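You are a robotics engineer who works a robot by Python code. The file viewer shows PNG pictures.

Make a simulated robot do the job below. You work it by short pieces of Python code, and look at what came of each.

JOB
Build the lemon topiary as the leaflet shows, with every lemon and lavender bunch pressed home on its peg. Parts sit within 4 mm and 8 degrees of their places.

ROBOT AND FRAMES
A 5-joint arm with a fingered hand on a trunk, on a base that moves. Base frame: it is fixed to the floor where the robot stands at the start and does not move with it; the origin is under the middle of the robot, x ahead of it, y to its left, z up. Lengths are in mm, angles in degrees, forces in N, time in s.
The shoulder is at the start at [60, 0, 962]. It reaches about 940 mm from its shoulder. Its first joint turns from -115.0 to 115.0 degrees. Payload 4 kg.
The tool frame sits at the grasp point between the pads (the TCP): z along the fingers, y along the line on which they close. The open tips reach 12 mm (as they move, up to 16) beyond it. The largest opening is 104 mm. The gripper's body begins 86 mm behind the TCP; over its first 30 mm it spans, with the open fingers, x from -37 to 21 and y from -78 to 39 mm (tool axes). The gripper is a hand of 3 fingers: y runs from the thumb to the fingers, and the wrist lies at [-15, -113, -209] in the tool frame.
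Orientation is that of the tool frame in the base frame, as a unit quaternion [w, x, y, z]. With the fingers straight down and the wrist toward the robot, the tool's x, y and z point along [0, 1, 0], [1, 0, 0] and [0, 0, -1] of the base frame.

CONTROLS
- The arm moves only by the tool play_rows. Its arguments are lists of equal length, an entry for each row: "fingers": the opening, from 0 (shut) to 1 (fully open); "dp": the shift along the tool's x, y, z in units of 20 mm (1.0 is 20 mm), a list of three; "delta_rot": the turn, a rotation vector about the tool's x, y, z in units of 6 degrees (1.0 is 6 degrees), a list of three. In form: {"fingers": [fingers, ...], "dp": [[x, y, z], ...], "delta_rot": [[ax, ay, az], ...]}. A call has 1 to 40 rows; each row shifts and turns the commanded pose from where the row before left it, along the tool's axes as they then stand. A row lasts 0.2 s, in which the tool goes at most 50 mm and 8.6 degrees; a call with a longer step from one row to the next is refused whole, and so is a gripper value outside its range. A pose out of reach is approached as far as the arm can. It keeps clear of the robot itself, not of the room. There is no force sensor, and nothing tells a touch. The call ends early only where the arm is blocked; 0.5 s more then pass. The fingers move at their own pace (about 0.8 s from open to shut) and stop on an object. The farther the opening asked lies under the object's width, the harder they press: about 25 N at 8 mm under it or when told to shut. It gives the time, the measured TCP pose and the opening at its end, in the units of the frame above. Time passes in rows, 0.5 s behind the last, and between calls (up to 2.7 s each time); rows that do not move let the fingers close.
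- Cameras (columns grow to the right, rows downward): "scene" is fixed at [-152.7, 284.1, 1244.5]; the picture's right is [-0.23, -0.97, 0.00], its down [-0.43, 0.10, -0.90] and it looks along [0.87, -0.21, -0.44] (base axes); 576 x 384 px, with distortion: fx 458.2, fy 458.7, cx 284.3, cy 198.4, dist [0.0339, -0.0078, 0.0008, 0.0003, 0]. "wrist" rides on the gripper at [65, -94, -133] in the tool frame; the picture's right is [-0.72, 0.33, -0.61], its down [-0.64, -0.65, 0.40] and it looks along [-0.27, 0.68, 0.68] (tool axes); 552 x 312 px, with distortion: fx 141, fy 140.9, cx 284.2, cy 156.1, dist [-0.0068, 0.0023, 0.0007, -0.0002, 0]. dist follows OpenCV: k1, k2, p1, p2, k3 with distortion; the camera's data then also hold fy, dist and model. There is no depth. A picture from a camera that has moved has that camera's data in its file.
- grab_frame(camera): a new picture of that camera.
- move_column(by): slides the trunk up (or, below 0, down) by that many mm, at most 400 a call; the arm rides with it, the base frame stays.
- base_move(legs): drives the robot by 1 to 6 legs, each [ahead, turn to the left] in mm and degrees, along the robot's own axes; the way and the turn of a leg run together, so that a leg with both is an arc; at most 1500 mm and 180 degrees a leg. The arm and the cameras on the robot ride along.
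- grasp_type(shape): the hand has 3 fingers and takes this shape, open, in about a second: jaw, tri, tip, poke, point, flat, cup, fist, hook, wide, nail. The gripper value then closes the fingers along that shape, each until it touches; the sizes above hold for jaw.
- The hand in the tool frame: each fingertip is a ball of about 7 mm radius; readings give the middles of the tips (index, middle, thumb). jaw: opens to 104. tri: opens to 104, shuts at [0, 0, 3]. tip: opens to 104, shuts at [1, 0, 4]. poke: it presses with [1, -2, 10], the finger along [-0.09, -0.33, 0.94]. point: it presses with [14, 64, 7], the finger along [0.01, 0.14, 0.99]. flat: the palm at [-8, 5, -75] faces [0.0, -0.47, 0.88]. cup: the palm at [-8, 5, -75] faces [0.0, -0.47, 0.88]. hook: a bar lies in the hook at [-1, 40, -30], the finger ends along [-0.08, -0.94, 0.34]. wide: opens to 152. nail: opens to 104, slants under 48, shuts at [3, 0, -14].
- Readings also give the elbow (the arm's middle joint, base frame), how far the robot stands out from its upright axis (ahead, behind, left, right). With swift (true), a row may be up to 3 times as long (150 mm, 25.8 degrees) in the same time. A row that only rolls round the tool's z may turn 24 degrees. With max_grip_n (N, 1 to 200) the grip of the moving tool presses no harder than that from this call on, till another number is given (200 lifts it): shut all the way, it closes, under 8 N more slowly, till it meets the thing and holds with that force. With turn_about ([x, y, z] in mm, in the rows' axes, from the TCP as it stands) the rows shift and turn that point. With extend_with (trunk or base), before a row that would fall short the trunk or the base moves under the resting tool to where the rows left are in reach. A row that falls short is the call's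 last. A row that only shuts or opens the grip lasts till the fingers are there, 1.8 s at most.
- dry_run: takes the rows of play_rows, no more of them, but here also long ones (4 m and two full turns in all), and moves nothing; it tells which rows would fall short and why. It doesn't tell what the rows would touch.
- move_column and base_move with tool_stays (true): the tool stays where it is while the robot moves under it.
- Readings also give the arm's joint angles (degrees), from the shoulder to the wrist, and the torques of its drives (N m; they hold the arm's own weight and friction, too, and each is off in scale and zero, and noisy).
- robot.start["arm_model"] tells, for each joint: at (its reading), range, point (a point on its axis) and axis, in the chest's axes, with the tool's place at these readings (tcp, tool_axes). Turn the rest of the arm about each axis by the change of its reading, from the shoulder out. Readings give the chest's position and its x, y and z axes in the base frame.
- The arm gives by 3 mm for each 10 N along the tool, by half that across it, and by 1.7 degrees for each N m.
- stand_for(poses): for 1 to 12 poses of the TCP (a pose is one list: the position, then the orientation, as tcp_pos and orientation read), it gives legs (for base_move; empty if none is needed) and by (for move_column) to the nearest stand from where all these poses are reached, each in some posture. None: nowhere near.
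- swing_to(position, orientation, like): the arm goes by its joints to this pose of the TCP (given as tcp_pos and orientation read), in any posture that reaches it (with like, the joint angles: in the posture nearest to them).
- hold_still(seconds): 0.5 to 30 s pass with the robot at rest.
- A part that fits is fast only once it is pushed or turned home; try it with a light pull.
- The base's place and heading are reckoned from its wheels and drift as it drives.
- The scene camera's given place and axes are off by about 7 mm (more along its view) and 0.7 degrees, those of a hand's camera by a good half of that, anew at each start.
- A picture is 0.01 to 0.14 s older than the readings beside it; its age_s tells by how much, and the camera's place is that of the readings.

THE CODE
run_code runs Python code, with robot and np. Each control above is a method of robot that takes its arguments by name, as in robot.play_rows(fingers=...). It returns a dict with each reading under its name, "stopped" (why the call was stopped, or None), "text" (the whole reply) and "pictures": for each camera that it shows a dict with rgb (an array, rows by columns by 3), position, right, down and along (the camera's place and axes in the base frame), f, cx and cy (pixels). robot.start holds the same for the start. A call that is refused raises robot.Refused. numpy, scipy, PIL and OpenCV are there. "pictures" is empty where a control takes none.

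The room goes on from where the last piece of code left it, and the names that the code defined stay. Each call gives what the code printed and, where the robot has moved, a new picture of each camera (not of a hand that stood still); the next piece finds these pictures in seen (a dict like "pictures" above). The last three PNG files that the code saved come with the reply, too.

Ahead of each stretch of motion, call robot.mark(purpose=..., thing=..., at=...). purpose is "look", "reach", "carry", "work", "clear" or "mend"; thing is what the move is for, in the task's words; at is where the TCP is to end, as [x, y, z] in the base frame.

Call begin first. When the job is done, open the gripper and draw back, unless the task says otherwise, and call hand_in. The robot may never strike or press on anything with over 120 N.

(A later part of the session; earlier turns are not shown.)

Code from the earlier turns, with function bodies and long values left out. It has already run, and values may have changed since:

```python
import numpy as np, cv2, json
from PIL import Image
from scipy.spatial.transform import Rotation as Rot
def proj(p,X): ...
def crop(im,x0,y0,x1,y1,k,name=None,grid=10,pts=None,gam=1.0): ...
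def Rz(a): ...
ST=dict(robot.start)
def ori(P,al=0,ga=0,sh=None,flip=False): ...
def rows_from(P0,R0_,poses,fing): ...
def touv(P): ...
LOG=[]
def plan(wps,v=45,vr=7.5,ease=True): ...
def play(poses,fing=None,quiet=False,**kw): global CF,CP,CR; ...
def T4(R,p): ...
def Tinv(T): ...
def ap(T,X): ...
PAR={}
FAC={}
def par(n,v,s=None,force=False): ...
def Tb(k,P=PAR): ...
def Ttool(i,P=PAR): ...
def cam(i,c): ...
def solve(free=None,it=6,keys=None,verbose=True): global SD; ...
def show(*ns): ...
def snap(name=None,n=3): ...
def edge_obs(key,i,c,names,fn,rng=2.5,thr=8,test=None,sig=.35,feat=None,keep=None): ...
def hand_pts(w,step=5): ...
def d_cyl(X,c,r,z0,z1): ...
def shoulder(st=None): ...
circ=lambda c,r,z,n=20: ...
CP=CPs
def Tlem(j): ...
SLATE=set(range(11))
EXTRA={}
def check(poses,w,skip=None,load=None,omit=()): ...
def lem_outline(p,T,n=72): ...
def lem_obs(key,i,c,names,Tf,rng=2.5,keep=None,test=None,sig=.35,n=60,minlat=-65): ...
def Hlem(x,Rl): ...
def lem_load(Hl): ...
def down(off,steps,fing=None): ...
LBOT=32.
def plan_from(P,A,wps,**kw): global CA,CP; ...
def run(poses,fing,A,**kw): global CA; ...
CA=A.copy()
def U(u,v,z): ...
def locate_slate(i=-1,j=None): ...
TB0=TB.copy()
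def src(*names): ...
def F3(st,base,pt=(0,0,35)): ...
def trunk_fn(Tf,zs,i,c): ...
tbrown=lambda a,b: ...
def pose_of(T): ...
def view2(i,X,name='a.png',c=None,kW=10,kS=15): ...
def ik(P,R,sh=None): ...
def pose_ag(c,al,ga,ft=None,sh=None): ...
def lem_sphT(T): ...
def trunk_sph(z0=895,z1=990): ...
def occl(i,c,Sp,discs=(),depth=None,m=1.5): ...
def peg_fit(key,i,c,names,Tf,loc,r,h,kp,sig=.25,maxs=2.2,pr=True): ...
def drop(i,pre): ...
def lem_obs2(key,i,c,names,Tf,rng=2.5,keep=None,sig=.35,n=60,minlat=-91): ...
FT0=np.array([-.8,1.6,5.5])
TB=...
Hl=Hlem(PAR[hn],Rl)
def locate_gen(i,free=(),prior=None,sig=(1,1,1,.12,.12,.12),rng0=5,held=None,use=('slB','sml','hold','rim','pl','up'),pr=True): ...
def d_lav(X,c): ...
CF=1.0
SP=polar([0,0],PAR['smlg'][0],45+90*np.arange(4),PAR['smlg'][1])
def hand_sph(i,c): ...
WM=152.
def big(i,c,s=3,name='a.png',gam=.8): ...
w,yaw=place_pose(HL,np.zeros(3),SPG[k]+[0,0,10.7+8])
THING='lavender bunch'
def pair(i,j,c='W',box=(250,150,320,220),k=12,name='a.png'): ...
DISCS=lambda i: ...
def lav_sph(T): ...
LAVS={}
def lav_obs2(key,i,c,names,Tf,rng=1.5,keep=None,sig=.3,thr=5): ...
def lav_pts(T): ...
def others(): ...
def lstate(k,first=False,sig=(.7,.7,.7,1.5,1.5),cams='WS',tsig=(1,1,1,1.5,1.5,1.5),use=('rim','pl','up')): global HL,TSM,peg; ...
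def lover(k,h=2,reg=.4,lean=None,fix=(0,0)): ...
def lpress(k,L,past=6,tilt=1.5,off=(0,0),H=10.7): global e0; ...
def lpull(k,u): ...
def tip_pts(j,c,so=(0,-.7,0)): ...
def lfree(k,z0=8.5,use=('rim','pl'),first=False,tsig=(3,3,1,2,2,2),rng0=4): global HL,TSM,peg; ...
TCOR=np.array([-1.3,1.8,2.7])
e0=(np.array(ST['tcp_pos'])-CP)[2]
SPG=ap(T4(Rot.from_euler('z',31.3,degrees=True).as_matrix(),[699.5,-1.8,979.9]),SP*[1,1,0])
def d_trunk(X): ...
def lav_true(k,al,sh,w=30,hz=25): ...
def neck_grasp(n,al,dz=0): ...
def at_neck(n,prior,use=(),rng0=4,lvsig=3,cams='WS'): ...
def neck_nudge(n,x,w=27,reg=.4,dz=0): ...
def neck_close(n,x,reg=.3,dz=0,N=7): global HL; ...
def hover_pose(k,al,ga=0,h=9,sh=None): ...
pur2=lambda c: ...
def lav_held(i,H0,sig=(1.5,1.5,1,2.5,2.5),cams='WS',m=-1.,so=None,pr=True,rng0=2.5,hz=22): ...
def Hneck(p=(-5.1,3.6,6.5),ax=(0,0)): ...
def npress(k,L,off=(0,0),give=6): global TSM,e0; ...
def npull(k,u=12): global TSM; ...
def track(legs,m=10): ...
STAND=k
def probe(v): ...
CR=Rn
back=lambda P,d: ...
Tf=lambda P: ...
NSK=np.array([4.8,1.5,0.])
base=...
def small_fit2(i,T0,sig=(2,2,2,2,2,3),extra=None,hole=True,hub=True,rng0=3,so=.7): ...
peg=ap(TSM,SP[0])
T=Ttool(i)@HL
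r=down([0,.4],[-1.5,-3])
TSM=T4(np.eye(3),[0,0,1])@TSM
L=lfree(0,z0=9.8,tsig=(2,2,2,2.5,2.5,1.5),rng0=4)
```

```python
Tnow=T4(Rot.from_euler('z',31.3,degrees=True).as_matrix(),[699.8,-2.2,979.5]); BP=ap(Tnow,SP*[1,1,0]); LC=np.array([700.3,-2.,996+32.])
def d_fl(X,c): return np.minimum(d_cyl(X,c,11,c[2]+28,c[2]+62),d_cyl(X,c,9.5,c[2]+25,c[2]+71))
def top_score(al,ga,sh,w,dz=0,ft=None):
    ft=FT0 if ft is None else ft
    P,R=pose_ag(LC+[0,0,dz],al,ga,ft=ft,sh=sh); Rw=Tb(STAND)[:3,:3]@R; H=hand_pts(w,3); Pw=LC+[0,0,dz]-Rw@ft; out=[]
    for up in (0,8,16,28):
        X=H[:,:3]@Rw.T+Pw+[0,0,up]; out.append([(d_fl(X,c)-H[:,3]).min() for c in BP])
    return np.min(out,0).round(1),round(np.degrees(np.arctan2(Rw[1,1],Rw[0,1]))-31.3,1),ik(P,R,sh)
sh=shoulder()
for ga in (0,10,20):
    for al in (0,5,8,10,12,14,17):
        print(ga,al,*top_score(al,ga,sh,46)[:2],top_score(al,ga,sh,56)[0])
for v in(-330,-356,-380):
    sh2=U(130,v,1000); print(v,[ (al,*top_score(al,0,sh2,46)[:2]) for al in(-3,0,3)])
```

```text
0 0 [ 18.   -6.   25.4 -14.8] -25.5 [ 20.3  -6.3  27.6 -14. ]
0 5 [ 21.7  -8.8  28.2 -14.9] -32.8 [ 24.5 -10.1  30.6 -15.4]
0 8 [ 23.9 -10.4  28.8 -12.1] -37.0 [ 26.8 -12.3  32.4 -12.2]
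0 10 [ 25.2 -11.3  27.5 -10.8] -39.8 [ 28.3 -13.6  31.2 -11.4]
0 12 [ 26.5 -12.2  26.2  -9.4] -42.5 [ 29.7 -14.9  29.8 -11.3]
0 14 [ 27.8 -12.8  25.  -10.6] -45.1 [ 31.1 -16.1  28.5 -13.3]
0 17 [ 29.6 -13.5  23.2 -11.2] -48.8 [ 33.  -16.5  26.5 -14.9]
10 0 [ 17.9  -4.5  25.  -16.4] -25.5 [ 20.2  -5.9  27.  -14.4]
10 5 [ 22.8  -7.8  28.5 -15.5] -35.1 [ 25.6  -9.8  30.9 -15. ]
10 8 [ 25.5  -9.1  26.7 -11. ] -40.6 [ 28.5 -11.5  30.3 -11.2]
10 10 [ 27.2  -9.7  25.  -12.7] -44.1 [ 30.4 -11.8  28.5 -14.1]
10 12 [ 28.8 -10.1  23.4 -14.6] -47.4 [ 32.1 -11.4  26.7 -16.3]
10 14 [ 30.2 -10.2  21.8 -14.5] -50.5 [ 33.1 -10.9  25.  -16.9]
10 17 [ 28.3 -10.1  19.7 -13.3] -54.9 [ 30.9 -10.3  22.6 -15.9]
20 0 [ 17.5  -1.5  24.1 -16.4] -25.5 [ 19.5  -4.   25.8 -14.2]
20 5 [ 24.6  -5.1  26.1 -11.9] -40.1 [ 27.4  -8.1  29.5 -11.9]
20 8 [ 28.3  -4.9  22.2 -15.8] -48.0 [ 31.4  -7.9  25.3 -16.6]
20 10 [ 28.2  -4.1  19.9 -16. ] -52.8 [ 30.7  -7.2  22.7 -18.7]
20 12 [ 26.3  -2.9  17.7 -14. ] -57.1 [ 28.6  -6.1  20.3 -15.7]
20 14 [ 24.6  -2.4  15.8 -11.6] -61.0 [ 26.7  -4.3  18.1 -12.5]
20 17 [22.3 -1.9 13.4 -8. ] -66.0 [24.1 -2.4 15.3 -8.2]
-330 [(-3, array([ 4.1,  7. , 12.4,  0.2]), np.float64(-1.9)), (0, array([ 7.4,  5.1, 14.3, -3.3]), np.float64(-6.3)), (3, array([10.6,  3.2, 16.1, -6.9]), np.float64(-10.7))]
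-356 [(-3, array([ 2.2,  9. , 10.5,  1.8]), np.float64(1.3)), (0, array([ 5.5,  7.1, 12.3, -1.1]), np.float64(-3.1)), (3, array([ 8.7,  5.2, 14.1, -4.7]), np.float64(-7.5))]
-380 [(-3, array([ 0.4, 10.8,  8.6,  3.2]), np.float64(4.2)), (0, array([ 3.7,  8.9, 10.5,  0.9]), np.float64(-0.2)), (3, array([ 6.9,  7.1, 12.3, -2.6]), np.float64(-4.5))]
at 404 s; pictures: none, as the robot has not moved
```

```python
for ga in (-10,0,10,20,30):
    for al in (-6,-8,-10,-12,-14,-16,-18,-20,-23):
        a,y,q=top_score(al,ga,sh,46)
        if a.min()>-3.5: print(ga,al,a,y,top_score(al,ga,sh,56)[0],top_score(al,ga,sh,46,dz=4)[0],q)
for v in(-356,-380,-400):
    sh2=U(130,v,1000); print(v,[ (al,*top_score(al,0,sh2,46)[:2]) for al in(-4,-2,0)])
```

```text
-10 -12 [ 7.2 -1.5 18.2 -3.3] -11.2 [ 8.7 -0.4 19.5 -4.6] [ 8.2 -1.5 18.2 -3. ] {'q1': -14, 'q2': -17, 'q4': 132, 'q6': 16, 'r': 273, 'd': 349}
-10 -14 [ 5.2 -0.5 17.  -2. ] -8.9 [ 6.6  0.8 18.2 -3.2] [ 6.3 -0.5 17.  -2. ] {'q1': -14, 'q2': -17, 'q4': 133, 'q6': 16, 'r': 272, 'd': 347}
-10 -16 [ 3.2  0.5 15.9 -1. ] -6.7 [ 4.6  1.8 16.9 -1.9] [ 4.4  0.5 15.9 -1. ] {'q1': -14, 'q2': -17, 'q4': 133, 'q6': 15, 'r': 270, 'd': 345}
-10 -18 [ 1.2  1.4 14.7  0. ] -4.5 [ 2.5  2.9 15.6 -0.5] [ 2.6  1.4 14.7  0. ] {'q1': -14, 'q2': -18, 'q4': 134, 'q6': 14, 'r': 268, 'd': 342}
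-10 -20 [-0.7  2.3 13.6  1.1] -2.4 [ 0.5  3.9 14.3  0.8] [ 0.8  2.3 13.6  1.1] {'q1': -13, 'q2': -18, 'q4': 134, 'q6': 13, 'r': 266, 'd': 339}
0 -12 [ 6.   0.5 16.7 -2.3] -8.3 [ 7.8  1.3 17.8 -3. ] [ 6.4  1.7 16.7 -2.3] {'q1': -14, 'q2': -12, 'q4': 124, 'q6': 29, 'r': 307, 'd': 390}
0 -14 [ 3.5  1.5 15.3 -1. ] -5.6 [ 5.1  2.6 16.3 -1.3] [ 4.3  2.8 15.3 -1. ] {'q1': -14, 'q2': -13, 'q4': 125, 'q6': 28, 'r': 305, 'd': 388}
0 -16 [ 0.9  2.6 13.9  0.3] -3.0 [ 2.5  3.8 14.7  0.3] [ 1.8  3.9 13.9  0.3] {'q1': -13, 'q2': -13, 'q4': 125, 'q6': 28, 'r': 303, 'd': 385}
0 -18 [-1.7  3.6 12.6  1.6] -0.6 [-0.   5.  13.2  2. ] [-0.5  4.7 12.6  1.6] {'q1': -13, 'q2': -13, 'q4': 126, 'q6': 27, 'r': 300, 'd': 382}
10 -10 [ 6.   3.1 15.7 -1.7] -6.6 [ 8.   3.4 16.6 -2.2] [ 6.2  3.6 15.7 -1.7] {'q1': -14, 'q2': -6, 'q4': 116, 'q6': 42, 'r': 347, 'd': 432}
10 -12 [ 3.1  4.5 13.9 -0. ] -3.2 [ 4.9  5.1 14.6 -0. ] [ 3.4  4.9 13.9 -0. ] {'q1': -13, 'q2': -7, 'q4': 116, 'q6': 41, 'r': 344, 'd': 430}
10 -14 [-0.2  5.8 12.2  1.6] 0.0 [ 1.6  6.7 12.7  2.1] [ 0.6  6.2 12.2  1.6] {'q1': -13, 'q2': -7, 'q4': 117, 'q6': 40, 'r': 341, 'd': 426}
10 -16 [-3.3  7.1 10.6  3.3] 3.1 [-1.4  8.1 10.8  4.1] [-2.   7.4 10.6  3.3] {'q1': -13, 'q2': -8, 'q4': 118, 'q6': 39, 'r': 337, 'd': 423}
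20 -6 [ 7.8  5.1 16.  -2.6] -7.9 [ 9.6  5.1 16.8 -3.1] [ 7.8  6.6 16.2 -2.6] {'q1': -14, 'q2': 1, 'q4': 107, 'q6': 55, 'r': 391, 'd': 474}
20 -8 [ 4.1  6.9 13.4  0.2] -2.6 [ 5.6  7.3 13.8  0. ] [ 4.1  8.6 13.6  0.2] {'q1': -13, 'q2': 0, 'q4': 107, 'q6': 54, 'r': 388, 'd': 472}
20 -10 [ 0.5  8.7 10.9  2.6] 2.3 [ 1.9  9.4 10.9  3. ] [ 0.5 10.2 11.1  2.6] {'q1': -13, 'q2': 0, 'q4': 108, 'q6': 53, 'r': 385, 'd': 469}
20 -12 [-3.2 10.3  8.7  4.9] 6.8 [-1.6 11.3  8.3  5.8] [-3.2 11.7  8.9  4.9] {'q1': -12, 'q2': -1, 'q4': 109, 'q6': 52, 'r': 381, 'd': 465}
-356 [(-4, array([1.1, 9.6, 9.8, 2.5]), np.float64(2.7)), (-2, array([ 3.3,  8.3, 11.1,  1. ]), np.float64(-0.2)), (0, array([ 5.5,  7.1, 12.3, -1.1]), np.float64(-3.1))]
-380 [(-4, array([-0.7, 11.4,  8. ,  4. ]), np.float64(5.7)), (-2, array([ 1.5, 10.2,  9.2,  2.5]), np.float64(2.8)), (0, array([ 3.7,  8.9, 10.5,  0.9]), np.float64(-0.2))]
-400 [(-4, array([-2.1, 12.9,  6.4,  5.3]), np.float64(8.2)), (-2, array([ 0. , 11.7,  7.7,  3.7]), np.float64(5.2)), (0, array([ 2.2, 10.5,  9. ,  2.2]), np.float64(2.3))]
at 404 s; pictures: none, as the robot has not moved
```

```python
for ga,al in((14,-11),(14,-11.5),(14,-12),(17,-10),(17,-10.5)): print(ga,al,*top_score(al,ga,sh,46)[:2],top_score(al,ga,sh,56)[0])
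AL,GA=-11.5,14
NB=np.array([4.,2.,.5]); c9=np.r_[PAR['L9'],PAR['lz'][0]]; print(c9,SLATE,TB,TB0)
G,Rg=pose_ag(c9,AL,GA,ft=FT0+NB); zb=-(Rg[:,2]+[0,0,-1]); zb/=np.linalg.norm(zb)
P0=CP+[0,0,-3.5]
rel=[(P0,ori(P0,*CA))]*2; frel=[CF*WM,25]
wps=[(P0+[0,0,25],0,0),(P0+[0,0,58],0,0),(P0+[0,0,72],0,0),(U(605,-420,1088),-3,4),(U(545,-560,1030),-8,10),(G+zb*120,AL,GA),(G+zb*80,AL,GA),(G+zb*40,AL,GA),(G,AL,GA)]
poses,A=plan_from(P0,CA,wps,v=36); n=len(poses); ww=np.interp(np.arange(n),[0,1,3,9,n],[29,33,36,70,70])
print(check(rel,25))
for j in range(n): print(j,touv(ap(Tb(STAND),poses[j][0])[:2]).round(),poses[j][0][2].round(),check(poses[max(j-1,0):j+1],ww[j]),ik(*poses[j])['q2'])
print(robot.dry_run(**rows_from(CP,CR,rel+poses,[CF]*(n+2)))['text'][:100]); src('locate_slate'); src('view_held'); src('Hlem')
```

```text
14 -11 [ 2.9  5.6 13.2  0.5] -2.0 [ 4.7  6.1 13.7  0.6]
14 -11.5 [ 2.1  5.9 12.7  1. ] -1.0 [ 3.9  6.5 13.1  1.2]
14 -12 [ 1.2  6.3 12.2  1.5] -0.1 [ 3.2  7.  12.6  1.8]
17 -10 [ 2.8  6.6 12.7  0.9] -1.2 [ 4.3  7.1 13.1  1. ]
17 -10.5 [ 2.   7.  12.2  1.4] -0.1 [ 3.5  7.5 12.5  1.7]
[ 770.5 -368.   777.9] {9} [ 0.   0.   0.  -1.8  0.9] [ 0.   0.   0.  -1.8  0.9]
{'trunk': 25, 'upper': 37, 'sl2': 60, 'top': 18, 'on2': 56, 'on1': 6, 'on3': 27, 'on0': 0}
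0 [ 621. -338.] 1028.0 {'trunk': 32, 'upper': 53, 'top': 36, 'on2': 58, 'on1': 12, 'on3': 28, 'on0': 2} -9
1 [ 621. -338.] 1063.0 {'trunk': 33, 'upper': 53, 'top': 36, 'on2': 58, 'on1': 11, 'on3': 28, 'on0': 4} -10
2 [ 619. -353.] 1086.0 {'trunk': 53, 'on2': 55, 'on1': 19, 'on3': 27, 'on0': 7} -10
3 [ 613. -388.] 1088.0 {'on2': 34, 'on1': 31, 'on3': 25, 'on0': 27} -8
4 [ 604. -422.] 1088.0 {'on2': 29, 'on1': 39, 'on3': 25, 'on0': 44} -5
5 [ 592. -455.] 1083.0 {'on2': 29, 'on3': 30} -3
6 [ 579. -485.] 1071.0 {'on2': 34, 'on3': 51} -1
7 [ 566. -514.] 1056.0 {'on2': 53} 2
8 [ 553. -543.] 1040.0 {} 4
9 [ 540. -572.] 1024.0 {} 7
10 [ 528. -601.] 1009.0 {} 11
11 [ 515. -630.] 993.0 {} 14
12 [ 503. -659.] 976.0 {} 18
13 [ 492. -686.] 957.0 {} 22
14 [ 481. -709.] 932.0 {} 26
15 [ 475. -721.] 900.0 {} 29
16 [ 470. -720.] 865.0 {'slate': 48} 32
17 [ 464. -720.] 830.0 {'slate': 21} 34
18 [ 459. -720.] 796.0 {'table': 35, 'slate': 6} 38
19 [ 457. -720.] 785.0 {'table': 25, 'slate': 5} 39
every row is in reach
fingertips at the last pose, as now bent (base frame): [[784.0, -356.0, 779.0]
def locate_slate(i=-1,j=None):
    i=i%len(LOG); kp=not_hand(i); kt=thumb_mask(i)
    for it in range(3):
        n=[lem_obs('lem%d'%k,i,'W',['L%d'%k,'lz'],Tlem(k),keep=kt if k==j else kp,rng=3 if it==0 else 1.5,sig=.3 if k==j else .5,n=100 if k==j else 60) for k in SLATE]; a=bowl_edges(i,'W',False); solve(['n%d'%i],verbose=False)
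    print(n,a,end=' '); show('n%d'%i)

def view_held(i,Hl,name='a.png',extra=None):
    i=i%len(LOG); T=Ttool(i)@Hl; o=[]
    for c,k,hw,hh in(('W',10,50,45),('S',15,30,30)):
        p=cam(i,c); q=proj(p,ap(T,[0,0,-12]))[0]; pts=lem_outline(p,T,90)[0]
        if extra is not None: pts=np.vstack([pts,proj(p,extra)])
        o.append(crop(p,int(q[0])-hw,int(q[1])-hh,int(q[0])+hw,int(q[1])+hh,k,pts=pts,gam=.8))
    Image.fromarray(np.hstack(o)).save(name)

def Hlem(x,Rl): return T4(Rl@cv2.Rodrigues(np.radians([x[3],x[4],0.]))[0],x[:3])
at 404 s; pictures: scene, wrist
```

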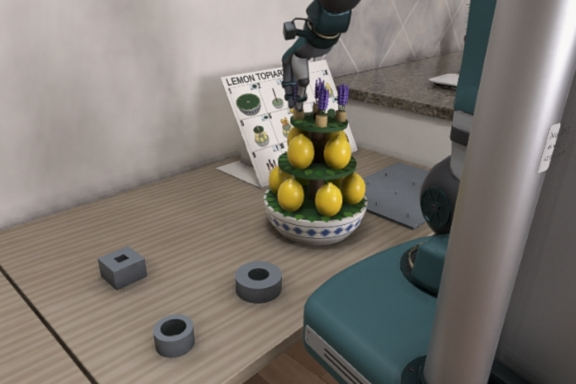

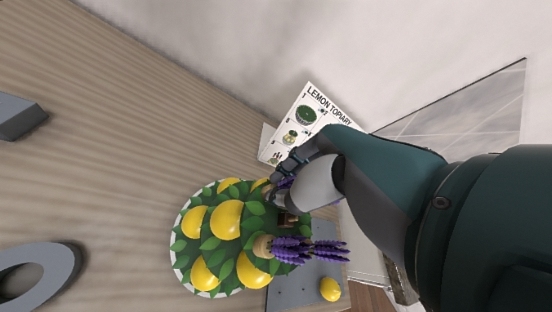

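```python
AL=-11.7
G,Rg=pose_ag(c9,AL,GA,ft=FT0+NB)
P0=CP+[0,-1.5,-3.5]
rel=[(CP+[0,-.5,-3.5],ori(CP+[0,-.5,-3.5],*CA)),(P0,ori(P0,*CA))]
wps=[(P0+[0,0,25],0,0),(P0+[0,0,58],0,0),(P0+[0,0,73],0,0),(U(605,-420,1090),-3,4),(U(545,-560,1030),-8,10),(G+zb*120,AL,GA),(G+zb*80,AL,GA),(G+zb*40,AL,GA),(G,AL,GA)]
poses,A=plan_from(P0,CA,wps,v=34); n=len(poses); ww=np.interp(np.arange(n),[0,1,3,9,n],[29,33,36,71,71]); print(check(poses,ww))
robot.mark(purpose='clear',thing=THING,at=poses[3][0].round(1).tolist())
r=play(rel+poses[:4],[x/WM for x in frel+list(ww[:4])],max_grip_n=8); snap('four bunches on')
THING='top lemon'
robot.mark(purpose='reach',thing=THING,at=G.round(1).tolist())
r=run(poses[4:],[x/WM for x in ww[4:]],A,max_grip_n=200); print(r['fingertips']); snap('around top lemon')
i=len(LOG)-1; par('n%d'%i,np.r_[NB,.3,-.3,0],[2,2,1.2,.15,.15,.2],force=True); locate_slate(j=9); x=ap(Tinv(Ttool(i)),c9); print('lemon in tool',x,x-FT0)
crop(LOG[i]['W'],200,120,340,250,7,'a.png',pts=lem_outline(cam(i,'W'),Tlem(9)(PAR),70)[0],gam=.7); big(-2,'W',3,'b.png')
```

```text
{'trunk': 31, 'table': 25, 'slate': 6, 'upper': 53, 'top': 35, 'on2': 30, 'on1': 11, 'on3': 26, 'on0': 1}
t 405.7 stop None tcp [ 725.2    8.3 1092.6] err [ 0.2 -0.8  3.5] rot err [0.06, -0.15, -0.12] w 35.4 q [15.7, -8.3, 0.0, 110.1, 0.0, 43.1, -2.8] chest [225.3, -80.1, 1000.8]
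t 409.7 stop None tcp [ 778.  -359.9  784.4] err [ 1.9 -0.2 -0.7] rot err [0.03, 0.08, -0.12] w 71.2 q [53.6, 38.8, 0.0, 96.7, 0.0, 19.4, -27.3] chest [225.4, -80.3, 1000.8]
[[5.7, 41.5, 4.2], [-11.4, 42.6, 3.4], [0.7, -43.6, 3.2]]
[68] (0, 0) n192 [2.68, 1.47, -1.07, 0.31, -0.3, -0.0] +- [0.1, 0.18, 0.29, 0.15, 0.15, 0.2]
lemon in tool [ 0.7 -0.   7.8] [ 1.5 -1.6  2.3]
at 410 s; pictures: scene, wrist, a.png, b.png
```

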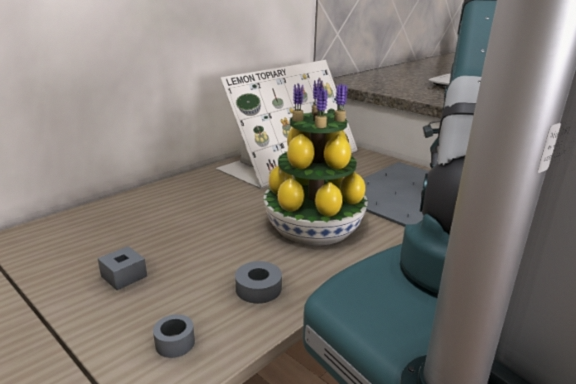

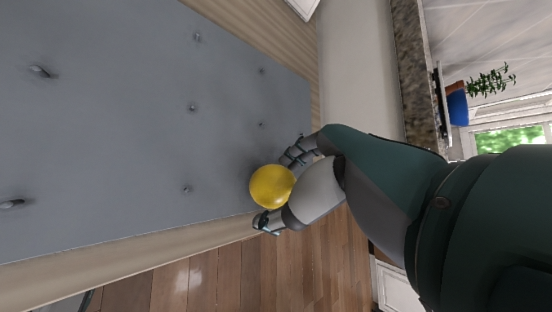

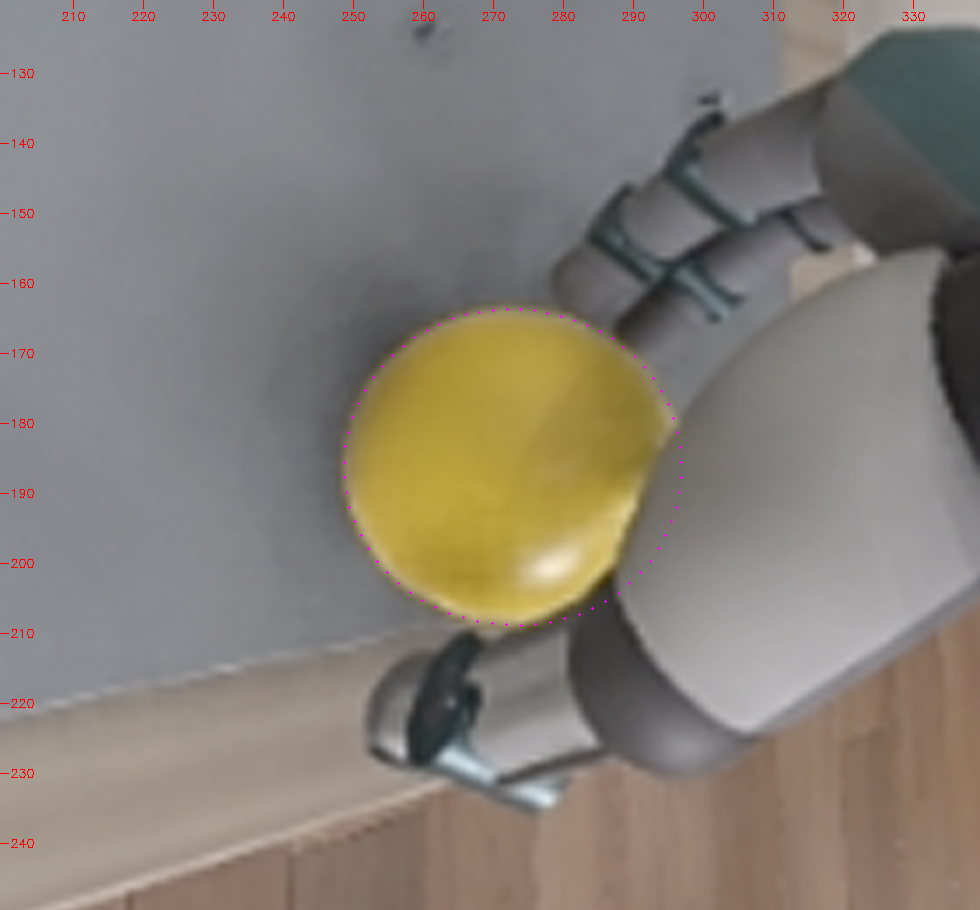

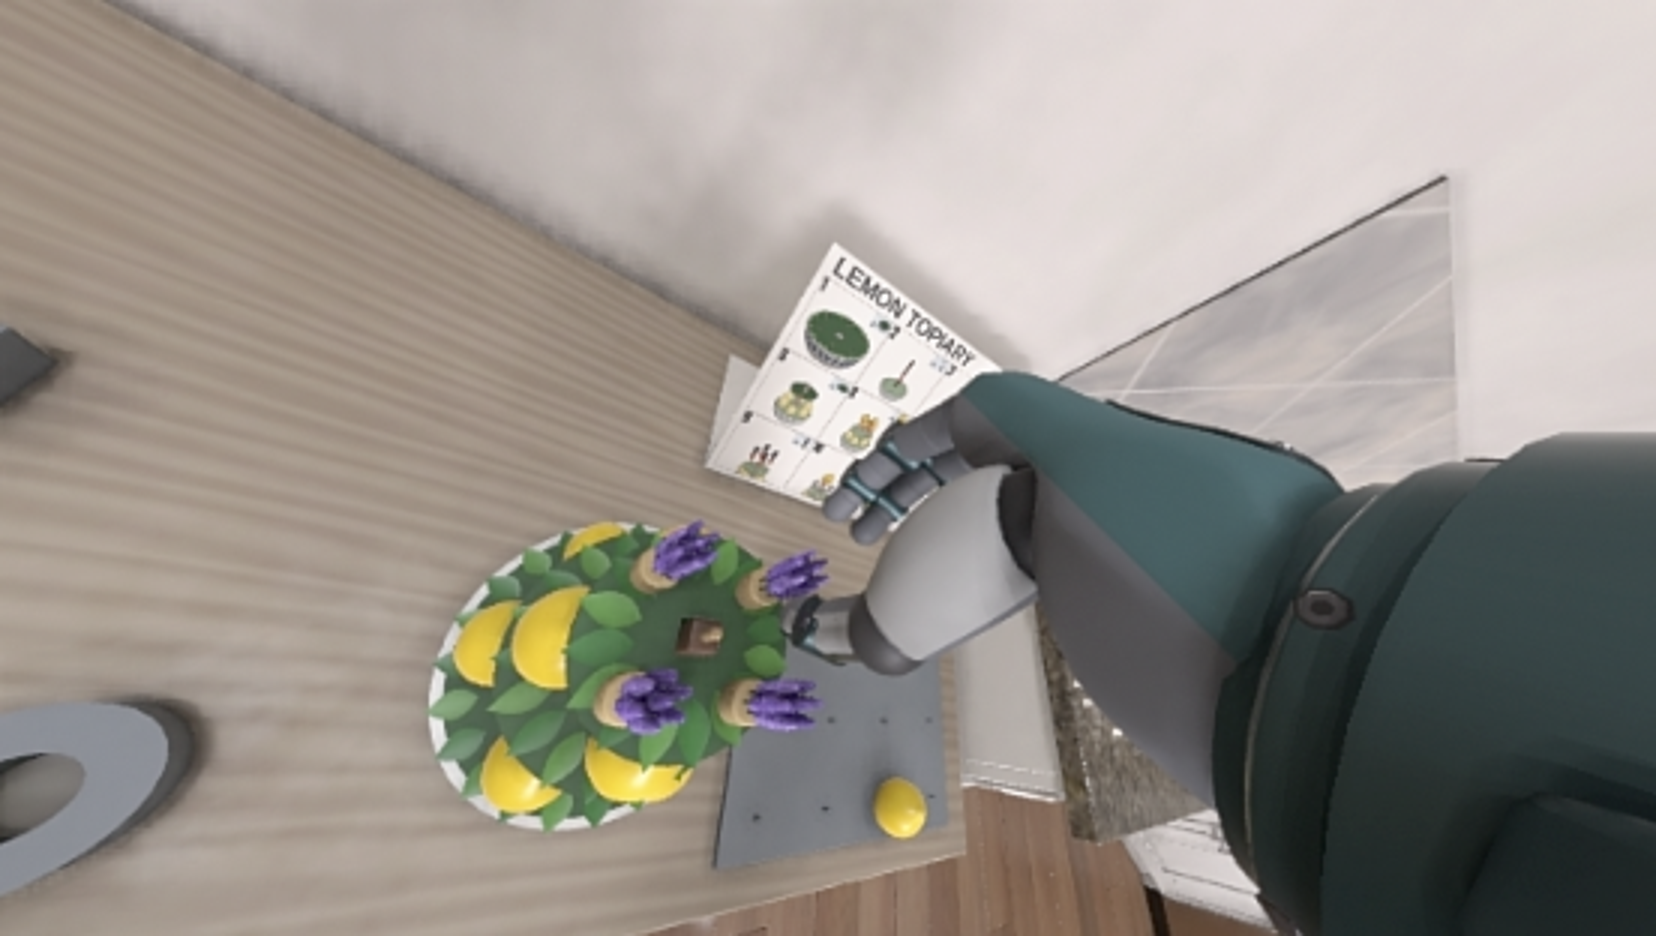

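```python
d=CR@((x-FT0)*[1,1,.75])+.3*(np.array(ST['tcp_pos'])-CP)*[1,1,0]; print(d); P=CP+d
r=run([(P,ori(P,*CA))]*4,[65.5/WM,58/WM,52/WM,41.6/WM],CA); print(r['fingertips'],r['grip_width']); snap('top lemon gripped')
i=len(LOG)-1; par('n%d'%i,PAR['n%d'%(i-1)],[.7,.7,.7,.1,.1,.1],force=True); SLATE.discard(9)
x0=ap(Tinv(Ttool(i)),c9); print('before, in tool',x0)
Rl=Ttool(i)[:3,:3].T@Rz(yaw(Ttool(i)[:3,:3]))
def top_held(i,x0,sig=(1,1,1,2,2),cams='WS',extra=None,tb=None):
    i=i%len(LOG); n='hl%d'%i; par(n,x0,sig,force=True); par('so2',PAR['so'].copy(),[.4,.4,.4],force=True); par('ebS2',[0.],[.3],force=True); tb=TB if tb is None else tb
    TfW=lambda P:Ttool(i,P)@Hlem(P[n]+tb,Rl); TfS=lambda P:T4(np.eye(3),P['so2'])@Ttool(i,P)@Hlem(P[n],Rl); c0=Ttool(i)[:3,3]
    oth=[trunk_sph()]+others(); K={}
    for c in cams: K[c]=occl(i,c,np.vstack([hand_sph(i,c)]+oth),depth=np.linalg.norm(c0-cam(i,c)['position'])+(5 if c=='W' else 20),m=1)
    for it in range(4):
        a=lem_obs('held',i,'W',[n],TfW,rng=3 if it==0 else 1.8,keep=K['W'],n=120)
        b=lem_obs2('held',i,'S',[n,'so2'],TfS,rng=2 if it==0 else 1.5,keep=K['S'],n=70,sig=.35) if 'S' in cams else 0
        solve([n,'so2','ebS2'] if b else [n],verbose=False)
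    print(a,b,[round(float(np.sqrt((v[1](PAR)**2).mean())*v[2]),2) for k,v in FAC.items() if k[:2]==('held',i)],PAR['so2'],PAR['ebS2'],end=' '); show(n); drop(i,'held')
    return Hlem(PAR[n],Rl)
Hl=top_held(i,np.r_[x0,0,0],sig=(2,2,1,4,4),cams='W'); hn='hl%d'%i; T=Ttool(i)@Hl; print('bottom moved',ap(T,[0,0,-LBOT])-(c9-[0,0,LBOT]),np.degrees(T[:2,2]))
crop(LOG[i]['W'],220,135,330,235,9,'a.png',pts=lem_outline(cam(i,'W'),T,70)[0],gam=.7);
```

```text
[-1.3  1.4 -1.5]
t 411.2 stop None tcp [ 774.5 -359.7  782.5] err [-0.3 -1.4 -1. ] rot err [0.03, 0.08, -0.17] w 44.1 q [53.5, 38.6, 0.0, 97.4, 0.0, 18.9, -27.3] chest [225.3, -80.3, 1000.8]
[[5.6, 32.5, 3.7], [-10.6, 30.4, 3.3], [0.8, -27.9, 2.8]] 44.1
before, in tool [0.4 1.9 5.7]
Traceback (most recent call last):
  File "code343", line 6, in <module>
    Rl=Ttool(i)[:3,:3].T@Rz(yaw(Ttool(i)[:3,:3]))
                            ~~~^^^^^^^^^^^^^^^^^
TypeError: 'numpy.float64' object is not callable
at 411 s; pictures: scene, wrist
```

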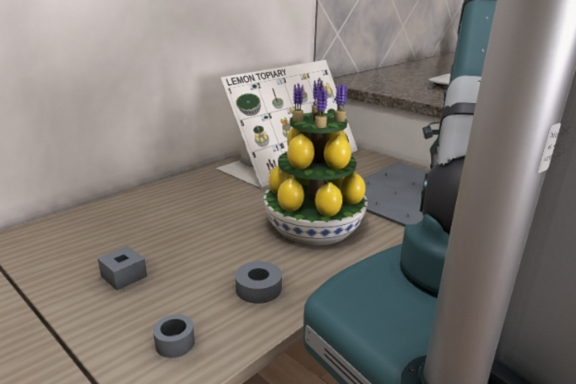

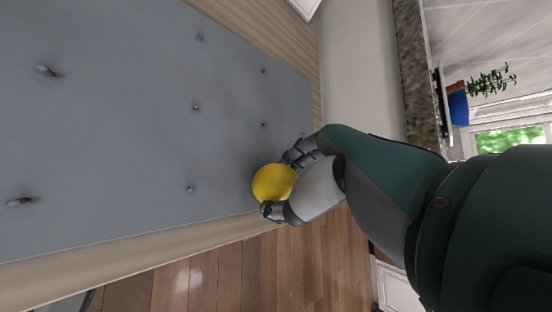

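```python
print(Rl)
yaw=lambda R:np.degrees(np.arctan2(R[1,0],R[0,0]))
Rl=Ttool(i)[:3,:3].T@Rz(yaw(Ttool(i)[:3,:3])); print(Rl)
def top_held(i,x0,sig=(1,1,1,2,2),cams='WS',extra=None,tb=None):
    i=i%len(LOG); n='hl%d'%i; par(n,x0,sig,force=True); par('so2',PAR['so'].copy(),[.4,.4,.4],force=True); par('ebS2',[0.],[.3],force=True); tb=TB if tb is None else tb
    TfW=lambda P:Ttool(i,P)@Hlem(P[n]+tb,Rl); TfS=lambda P:T4(np.eye(3),P['so2'])@Ttool(i,P)@Hlem(P[n],Rl); c0=Ttool(i)[:3,3]
    oth=[trunk_sph()]+others(); K={}
    for c in cams: K[c]=occl(i,c,np.vstack([hand_sph(i,c)]+oth),depth=np.linalg.norm(c0-cam(i,c)['position'])+(5 if c=='W' else 20),m=1)
    for it in range(4):
        a=lem_obs('held',i,'W',[n],TfW,rng=3 if it==0 else 1.8,keep=K['W'],n=120)
        b=lem_obs2('held',i,'S',[n,'so2'],TfS,rng=2 if it==0 else 1.5,keep=K['S'],n=70,sig=.35) if 'S' in cams else 0
        solve([n,'so2','ebS2'] if b else [n],verbose=False)
    print(a,b,[round(float(np.sqrt((v[1](PAR)**2).mean())*v[2]),2) for k,v in FAC.items() if k[:2]==('held',i)],PAR['so2'],PAR['ebS2'],end=' '); show(n); drop(i,'held')
    return Hlem(PAR[n],Rl)
Hl=top_held(i,np.r_[x0,0,0],sig=(2,2,1,4,4),cams='W'); hn='hl%d'%i; T=Ttool(i)@Hl; print('bottom moved',ap(T,[0,0,-LBOT])-(c9-[0,0,LBOT]),np.degrees(T[:2,2]))
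crop(LOG[i]['W'],220,135,330,235,9,'b.png',pts=lem_outline(cam(i,'W'),T,70)[0],gam=.7)
j=191; print(LOG[j]['name']); locate_gen(j,prior=np.r_[NSK,.3,-.4,0],sig=(2,2,2,.2,.2,.2),use=('rim','pl','up'),held=lambda i:np.vstack(others()))
TSM=small_fit2(j,Tnow,sig=(2,2,1,1.5,1.5,2),extra=np.vstack([trunk_sph()]+others())); print(pose_of(TSM),PAR['tkw'])
def top_peg(j,cams='W',extra=None,c0=None,pr=True):
    c0=np.array([700.3,-2.,995.9]) if c0 is None else c0
    par('tp',c0,[1.5,1.5,.3],force=True); Tf=lambda P:T4(Rz(32),P['tp']); out=[]
    for it in range(3):
        for c in cams:
            kp=occl(j,c,np.vstack([hand_sph(j,c)]+others()+([] if extra is None else [extra])),m=.5)
            out.append(peg_fit('tpp',j,c,['tp'],Tf,np.array([[0,0,PAR['tkw'][3]]]),PAR['tkw'][2],PAR['tkw'][3],kp,sig=.3))
            out.append(edge_obs('tpe',j,c,['tp'],trunk_fn(Tf,np.linspace(-13,-2,6),j,c),rng=1.6,thr=4,test=tbrown,sig=.45,keep=kp))
        solve(['tp'],verbose=False)
    drop(j,'tp')
    if pr: print(out[-2*len(cams):],end=' '); show('tp')
    return PAR['tp'].copy()
tp=top_peg(j); print(tp-TSM[:3,3])
Tk=T4(Rz(32),tp); X=ap(Tk,np.vstack([circ([0,0],3,15.6,10),circ([0,0],3,0,10),[[a*8,b*8,z] for a in(-1,1) for b in(-1,1) for z in(0,-16)]]))
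view2(j,X,c=tp,kW=22,kS=15)
```

```text
[[ 0.   1.   0. ]
 [ 1.  -0.  -0.1]
 [-0.1  0.  -1. ]]
[[ 1.   0.  -0.2]
 [-0.1 -1.  -0.2]
 [-0.2  0.3 -0.9]]
69 0 [0.1] [ 0.5 -1.1  0.6] [0.] hl193 [-0.99, 2.22, 5.25, 2.13, 0.81] +- [0.25, 0.54, 0.7, 1.55, 1.81]
bottom moved [-1.  -1.7  0.6] [2.2 0.5]
four bunches on
{'rim': 55, 'pl': [0, 27, 0, 19, 24, 8], 'up': [17, 0, 0, 29]} n191 [5.88, 3.59, 0.19, 0.51, -0.52, -0.09] +- [0.54, 0.46, 0.63, 0.1, 0.11, 0.12]
(42, 0) 51 [] [(21, 2), (21, 7), (20, 0), (28, 8), (30, 2), (2, 3), (29, 2), (27, 7)] [ 0.1 -2.1  0.8] ts191 [1.52, 1.01, -0.4, -0.14, -0.12, 0.78] +- [0.09, 0.13, 0.36, 0.2, 0.19, 0.16]
{'top': array([700.6,  -0.5, 979.1]), 'lean': array([-0.2,  0.1]), 'yaw': 32.1} [ 8.3  1.6  2.9 16. ]
[[(0, 7, [-0.1, 0.3])], 11] tp [699.65, -0.02, 995.86] +- [0.35, 0.35, 0.3]
[-0.9  0.5 16.8]
at 411 s; pictures: b.png, a.png
```

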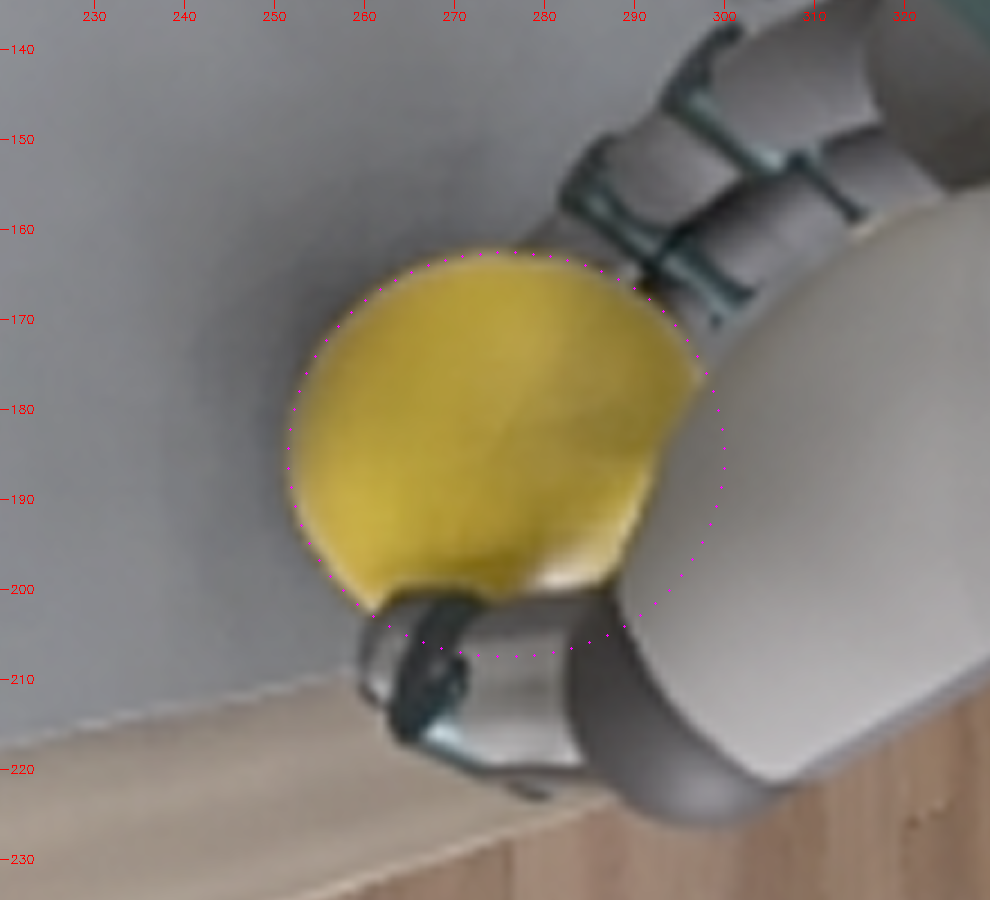

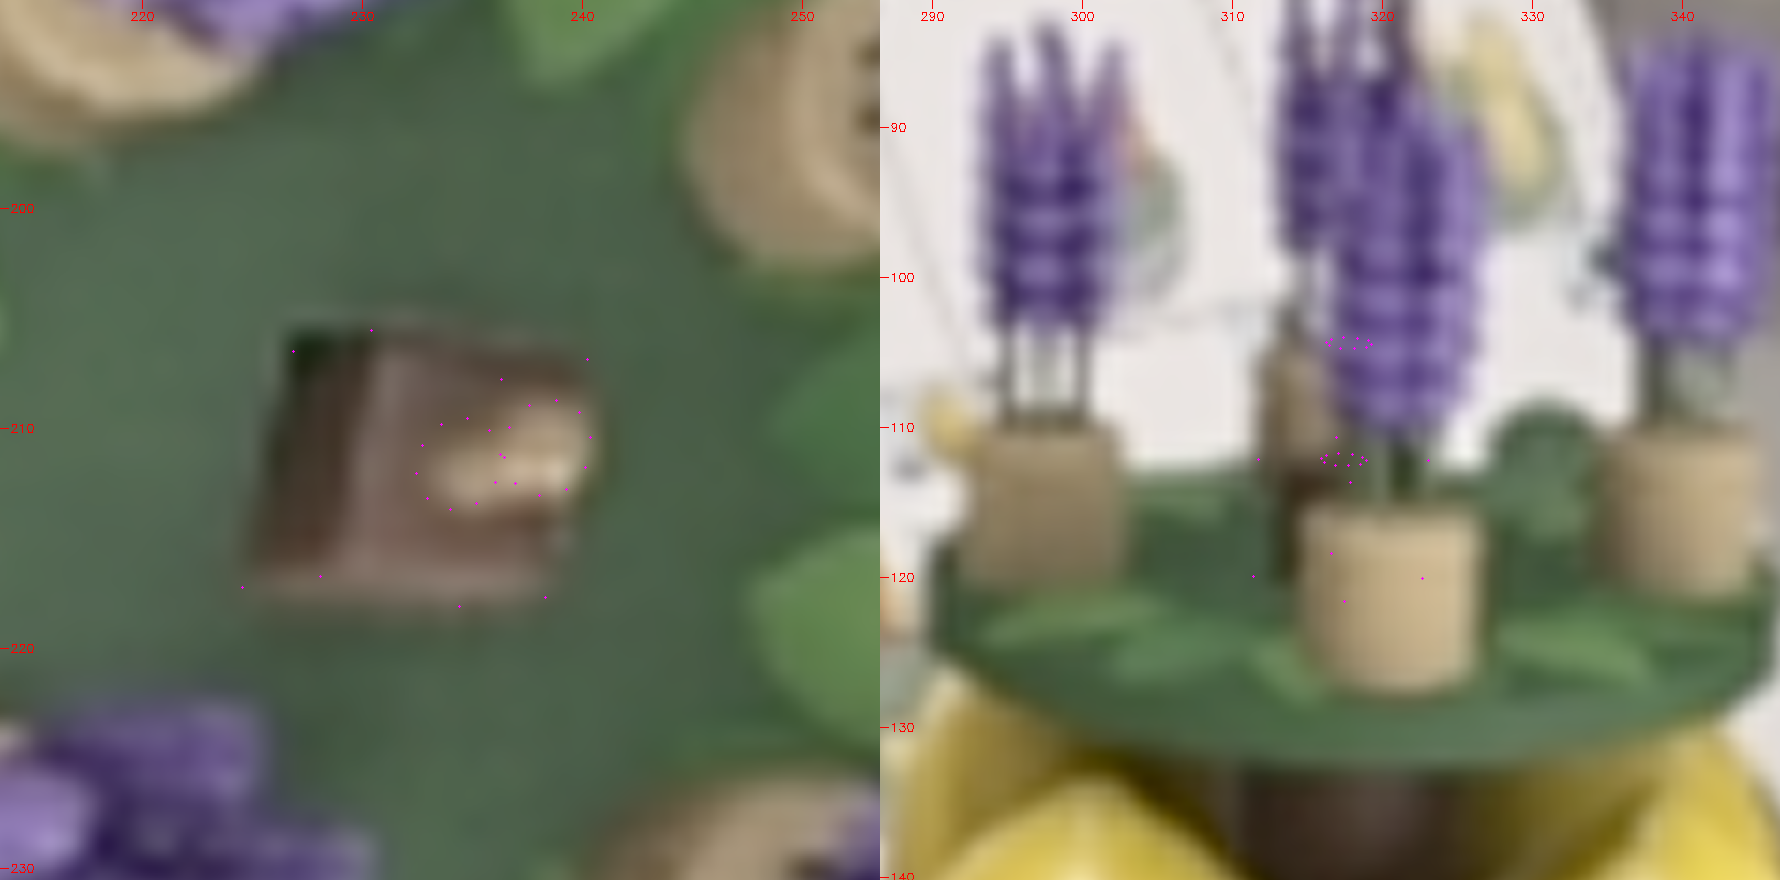

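```python
yaw=lambda R:np.degrees(np.arctan2(R[1,1],R[0,1]))
Rl=Ttool(i)[:3,:3].T@Rz(yaw(Ttool(i)[:3,:3]))
Hl=top_held(i,np.r_[x0,0,0],sig=(2,2,1,3,3),cams='W'); hn='hl%d'%i; T=Ttool(i)@Hl; print(np.degrees(T[:2,2]))
TPrel=ap(Tinv(TSM),tp)*[.8,.8,0]+[0,0,16.3]; print(TPrel)
pegw=np.array([699.6,-.9,1011.7])
NSK=np.array([4.5,2.5,.3])
P,R=pose_ag(pegw+[0,0,25],AL,GA,ft=ap(Hl,[0,0,-LBOT])+NSK); w=(P,AL,GA); print(w,touv(ap(Tb(STAND),P)[:2]))
wps=[(CP+[0,0,18],AL,GA),(CP+[0,0,50],AL,GA),(U(490,-630,970),AL,GA),(U(550,-480,1100),AL,GA),(P+[0,0,38],AL,GA),(P+[0,0,15],AL,GA),w]
poses,A=plan(wps,v=34); n=len(poses); c=check(poses,46,load=lem_load(Hl)); print(n,c)
for j in range(1,n): print(j,touv(ap(Tb(STAND),poses[j][0])[:2]).round(),poses[j][0][2].round(),check(poses[j-1:j+1],46,load=lem_load(Hl)),ik(*poses[j])['q2'])
t=robot.dry_run(**rows_from(CP,CR,poses,[CF]*n))['text']; print(t[:100])
```

```text
70 0 [0.13] [ 0.1 -2.1  0.8] [0.] hl193 [-1.0, 2.42, 5.56, -0.63, -0.17] +- [0.24, 0.51, 0.67, 1.61, 1.48]
[-0.1  0.6]
[-0.4  0.7 16.3]
(array([ 699.7,    4.3, 1076.1]), -11.7, 14) [ 589.9 -372.4]
19 {'trunk': 49, '*trunk': 24, 'table': 42, '*table': 23, '*top': 56, 'on2': 27, '*on2': 6, 'on1': 28, '*on1': 11, 'on3': 11, '*on3': 9, 'on0': 14, '*on0': 14}
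1 [ 457. -718.] 833.0 {'table': 42, '*table': 23} 33
2 [ 459. -712.] 865.0 {'*table': 55} 30
3 [ 465. -696.] 893.0 {} 26
4 [ 472. -677.] 918.0 {} 22
5 [ 480. -655.] 942.0 {} 18
6 [ 488. -634.] 965.0 {} 15
7 [ 496. -614.] 990.0 {} 11
8 [ 505. -593.] 1014.0 {} 8
9 [ 513. -572.] 1037.0 {} 5
10 [ 522. -549.] 1059.0 {} 3
11 [ 532. -525.] 1079.0 {} 1
12 [ 543. -498.] 1094.0 {} -1
13 [ 554. -468.] 1102.0 {'*on2': 47} -3
14 [ 566. -438.] 1107.0 {'on2': 51, '*on2': 27, 'on3': 50, '*on3': 47} -4
15 [ 577. -407.] 1111.0 {'on2': 48, '*on2': 22, '*on1': 51, 'on3': 41, '*on3': 33} -5
16 [ 588. -377.] 1114.0 {'on2': 50, '*on2': 22, '*on1': 36, 'on3': 41, '*on3': 31, 'on0': 48, '*on0': 38} -6
17 [ 590. -372.] 1086.0 {'trunk': 58, '*trunk': 34, 'on2': 35, '*on2': 11, 'on1': 37, '*on1': 15, 'on3': 20, '*on3': 13, 'on0': 21, '*on0': 17} -6
18 [ 590. -372.] 1076.0 {'trunk': 49, '*trunk': 24, '*top': 56, 'on2': 27, '*on2': 6, 'on1': 28, '*on1': 11, 'on3': 11, '*on3': 9, 'on0': 14, '*on0': 14} -6
every row is in reach
fingertips at the last pose, as now bent (base frame): [[723.0, 24.0, 1064.0],
at 411 s; pictures: scene, wrist
```

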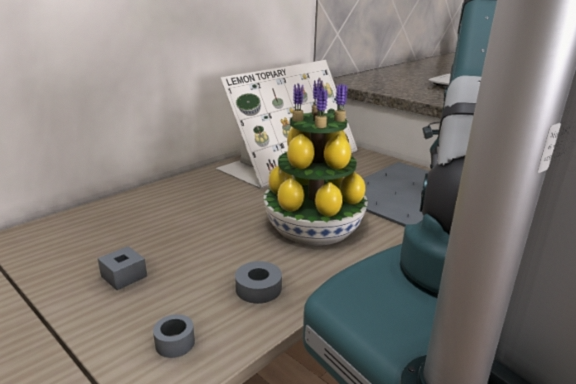

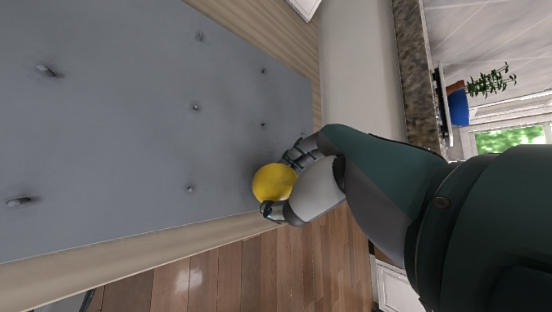

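```python
p1,_=plan([(CP+[0,0,18],AL,GA),(CP+[0,0,50],AL,GA),(U(490,-630,970),AL,GA),(U(550,-480,1100),AL,GA),(P+[0,0,36],AL,GA)],v=34)
p0=[(CP+[0,0,5],ori(CP+[0,0,5],*CA))]; p2=[(P+[0,0,d],ori(P+[0,0,d],AL,GA)) for d in(27,14,4,0)]
robot.mark(purpose='carry',thing=THING,at=(P-[0,0,40]).round(1).tolist())
r=run(p0+p1+p2,CF,(AL,GA)); print(r['fingertips']); base=np.array(r['joint torques']); snap('top lemon over peg')
def tstate(first=False,sig=(.7,.7,1,2,2),tsig=(1,1,.5,1,1,1),seepeg=True):
    global Hl,hn,TSM,peg
    i=len(LOG)-1; ls=lambda:lem_sphT(Ttool(i)@Hl)
    locate_gen(i,prior=np.r_[NSK,.4,-.4,0] if first else PAR['n%d'%(i-1)].copy(),sig=(2.5,2.5,2,.2,.2,.2) if first else (1,1,1,.08,.08,.08),use=('rim','pl','up'),held=lambda i:np.vstack([ls()]+others()))
    TSM=small_fit2(i,TSM,sig=tsig,extra=np.vstack([ls(),trunk_sph()]+others()))
    Hl=top_held(i,PAR[hn],sig); hn='hl%d'%i; T=Ttool(i)@Hl; b=ap(TSM,TPrel); peg=b+[0,0,15.8]
    if seepeg: t2=top_peg(i,extra=ls(),c0=b); print('trunk seen - assumed',t2-b)
    L=ap(T,[0,0,-LBOT])-peg; print('HOLE - PEG',L,'lean',np.degrees(T[:2,2]),'tier',pose_of(TSM),'peg',peg,'F',F3(ST,base,(0,0,5))[0])
    Hs=hand_pts(46,3); X=ap(Ttool(i),Hs[:,:3]+TCOR); print('fingers to bunches now / at home',[[round(float((d_fl(X-[0,0,dz],c)-Hs[:,3]).min()),1) for c in ap(TSM,SP*[1,1,0])] for dz in(0,L[2]+15.8)])
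    Tk=T4(Rz(32),b); X=np.vstack([ap(Tk,np.vstack([circ([0,0],3,15.8,10),circ([0,0],3,0,10),[[a*8,b_*8,z] for a in(-1,1) for b_ in(-1,1) for z in(0,-16)]])),ap(TSM,circ([0,0],58,0,48)),[ap(T,[0,0,-LBOT])]]); o=[]
    for c,kk,hw in(('W',8,56),('S',14,32)):
        p=cam(i,c); q=proj(p,ap(T,[0,0,-25]))[0]; o.append(crop(p,int(q[0])-hw,int(q[1])-hw,int(q[0])+hw,int(q[1])+hw,kk,pts=np.vstack([lem_outline(p,T,70)[0],proj(p,X)]),gam=.75))
    Image.fromarray(np.hstack(o)).save('a.png'); return L
L=tstate(first=True,sig=(1.2,1.2,1.2,3,3),tsig=(2,2,.7,1,1,1.5))
```

```text
t 416.2 stop None tcp [ 699.1    4.7 1076. ] err [-0.6  0.4 -0.1] rot err [-0.04, 0.08, -0.02] w 44.5 q [13.8, -5.8, 0.0, 107.6, 0.0, 53.1, -27.5] chest [225.2, -80.2, 1000.8]
[[6.5, 31.0, 3.9], [-11.0, 29.8, 3.6], [0.0, -28.9, 3.4]]
{'rim': 55, 'pl': [0, 28, 0, 13, 28, 16], 'up': [19, 0, 0, 31]} n194 [3.44, 3.97, -1.72, 0.65, -0.34, -0.11] +- [0.49, 0.59, 0.63, 0.12, 0.12, 0.12]
(30, 0) 49 [] [(23, 2), (19, 7), (29, 0), (29, 8), (0, 0), (0, 0), (31, 2), (28, 7)] [-0.1 -2.   0.4] ts194 [-0.06, 0.11, 0.64, -0.12, -0.24, 0.08] +- [0.11, 0.15, 0.42, 0.23, 0.2, 0.19]
67 30 [0.2, 0.33] [-0.4 -2.9  0.4] [-0.3] hl194 [-0.62, 1.41, 6.74, 0.53, 2.45] +- [0.19, 0.31, 0.4, 1.31, 1.05]
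[[(0, 5, [0.1, 0.6])], 11] tp [700.0, -0.13, 996.05] +- [0.72, 0.43, 0.3]
trunk seen - assumed [ 0.4 -0.1  0. ]
HOLE - PEG [-1.  -1.2 25.9] lean [2.7 1. ] tier {'top': array([700.5,  -0.5, 979.7]), 'lean': array([-0.4,  0. ]), 'yaw': 32.2} peg [ 699.6   -0.1 1011.8] F [0. 0. 0.]
fingers to bunches now / at home [[12.0, 25.9, 26.1, 7.7], [4.6, 6.8, 11.5, -1.3]]
at 416 s; pictures: scene, wrist, a.png
```

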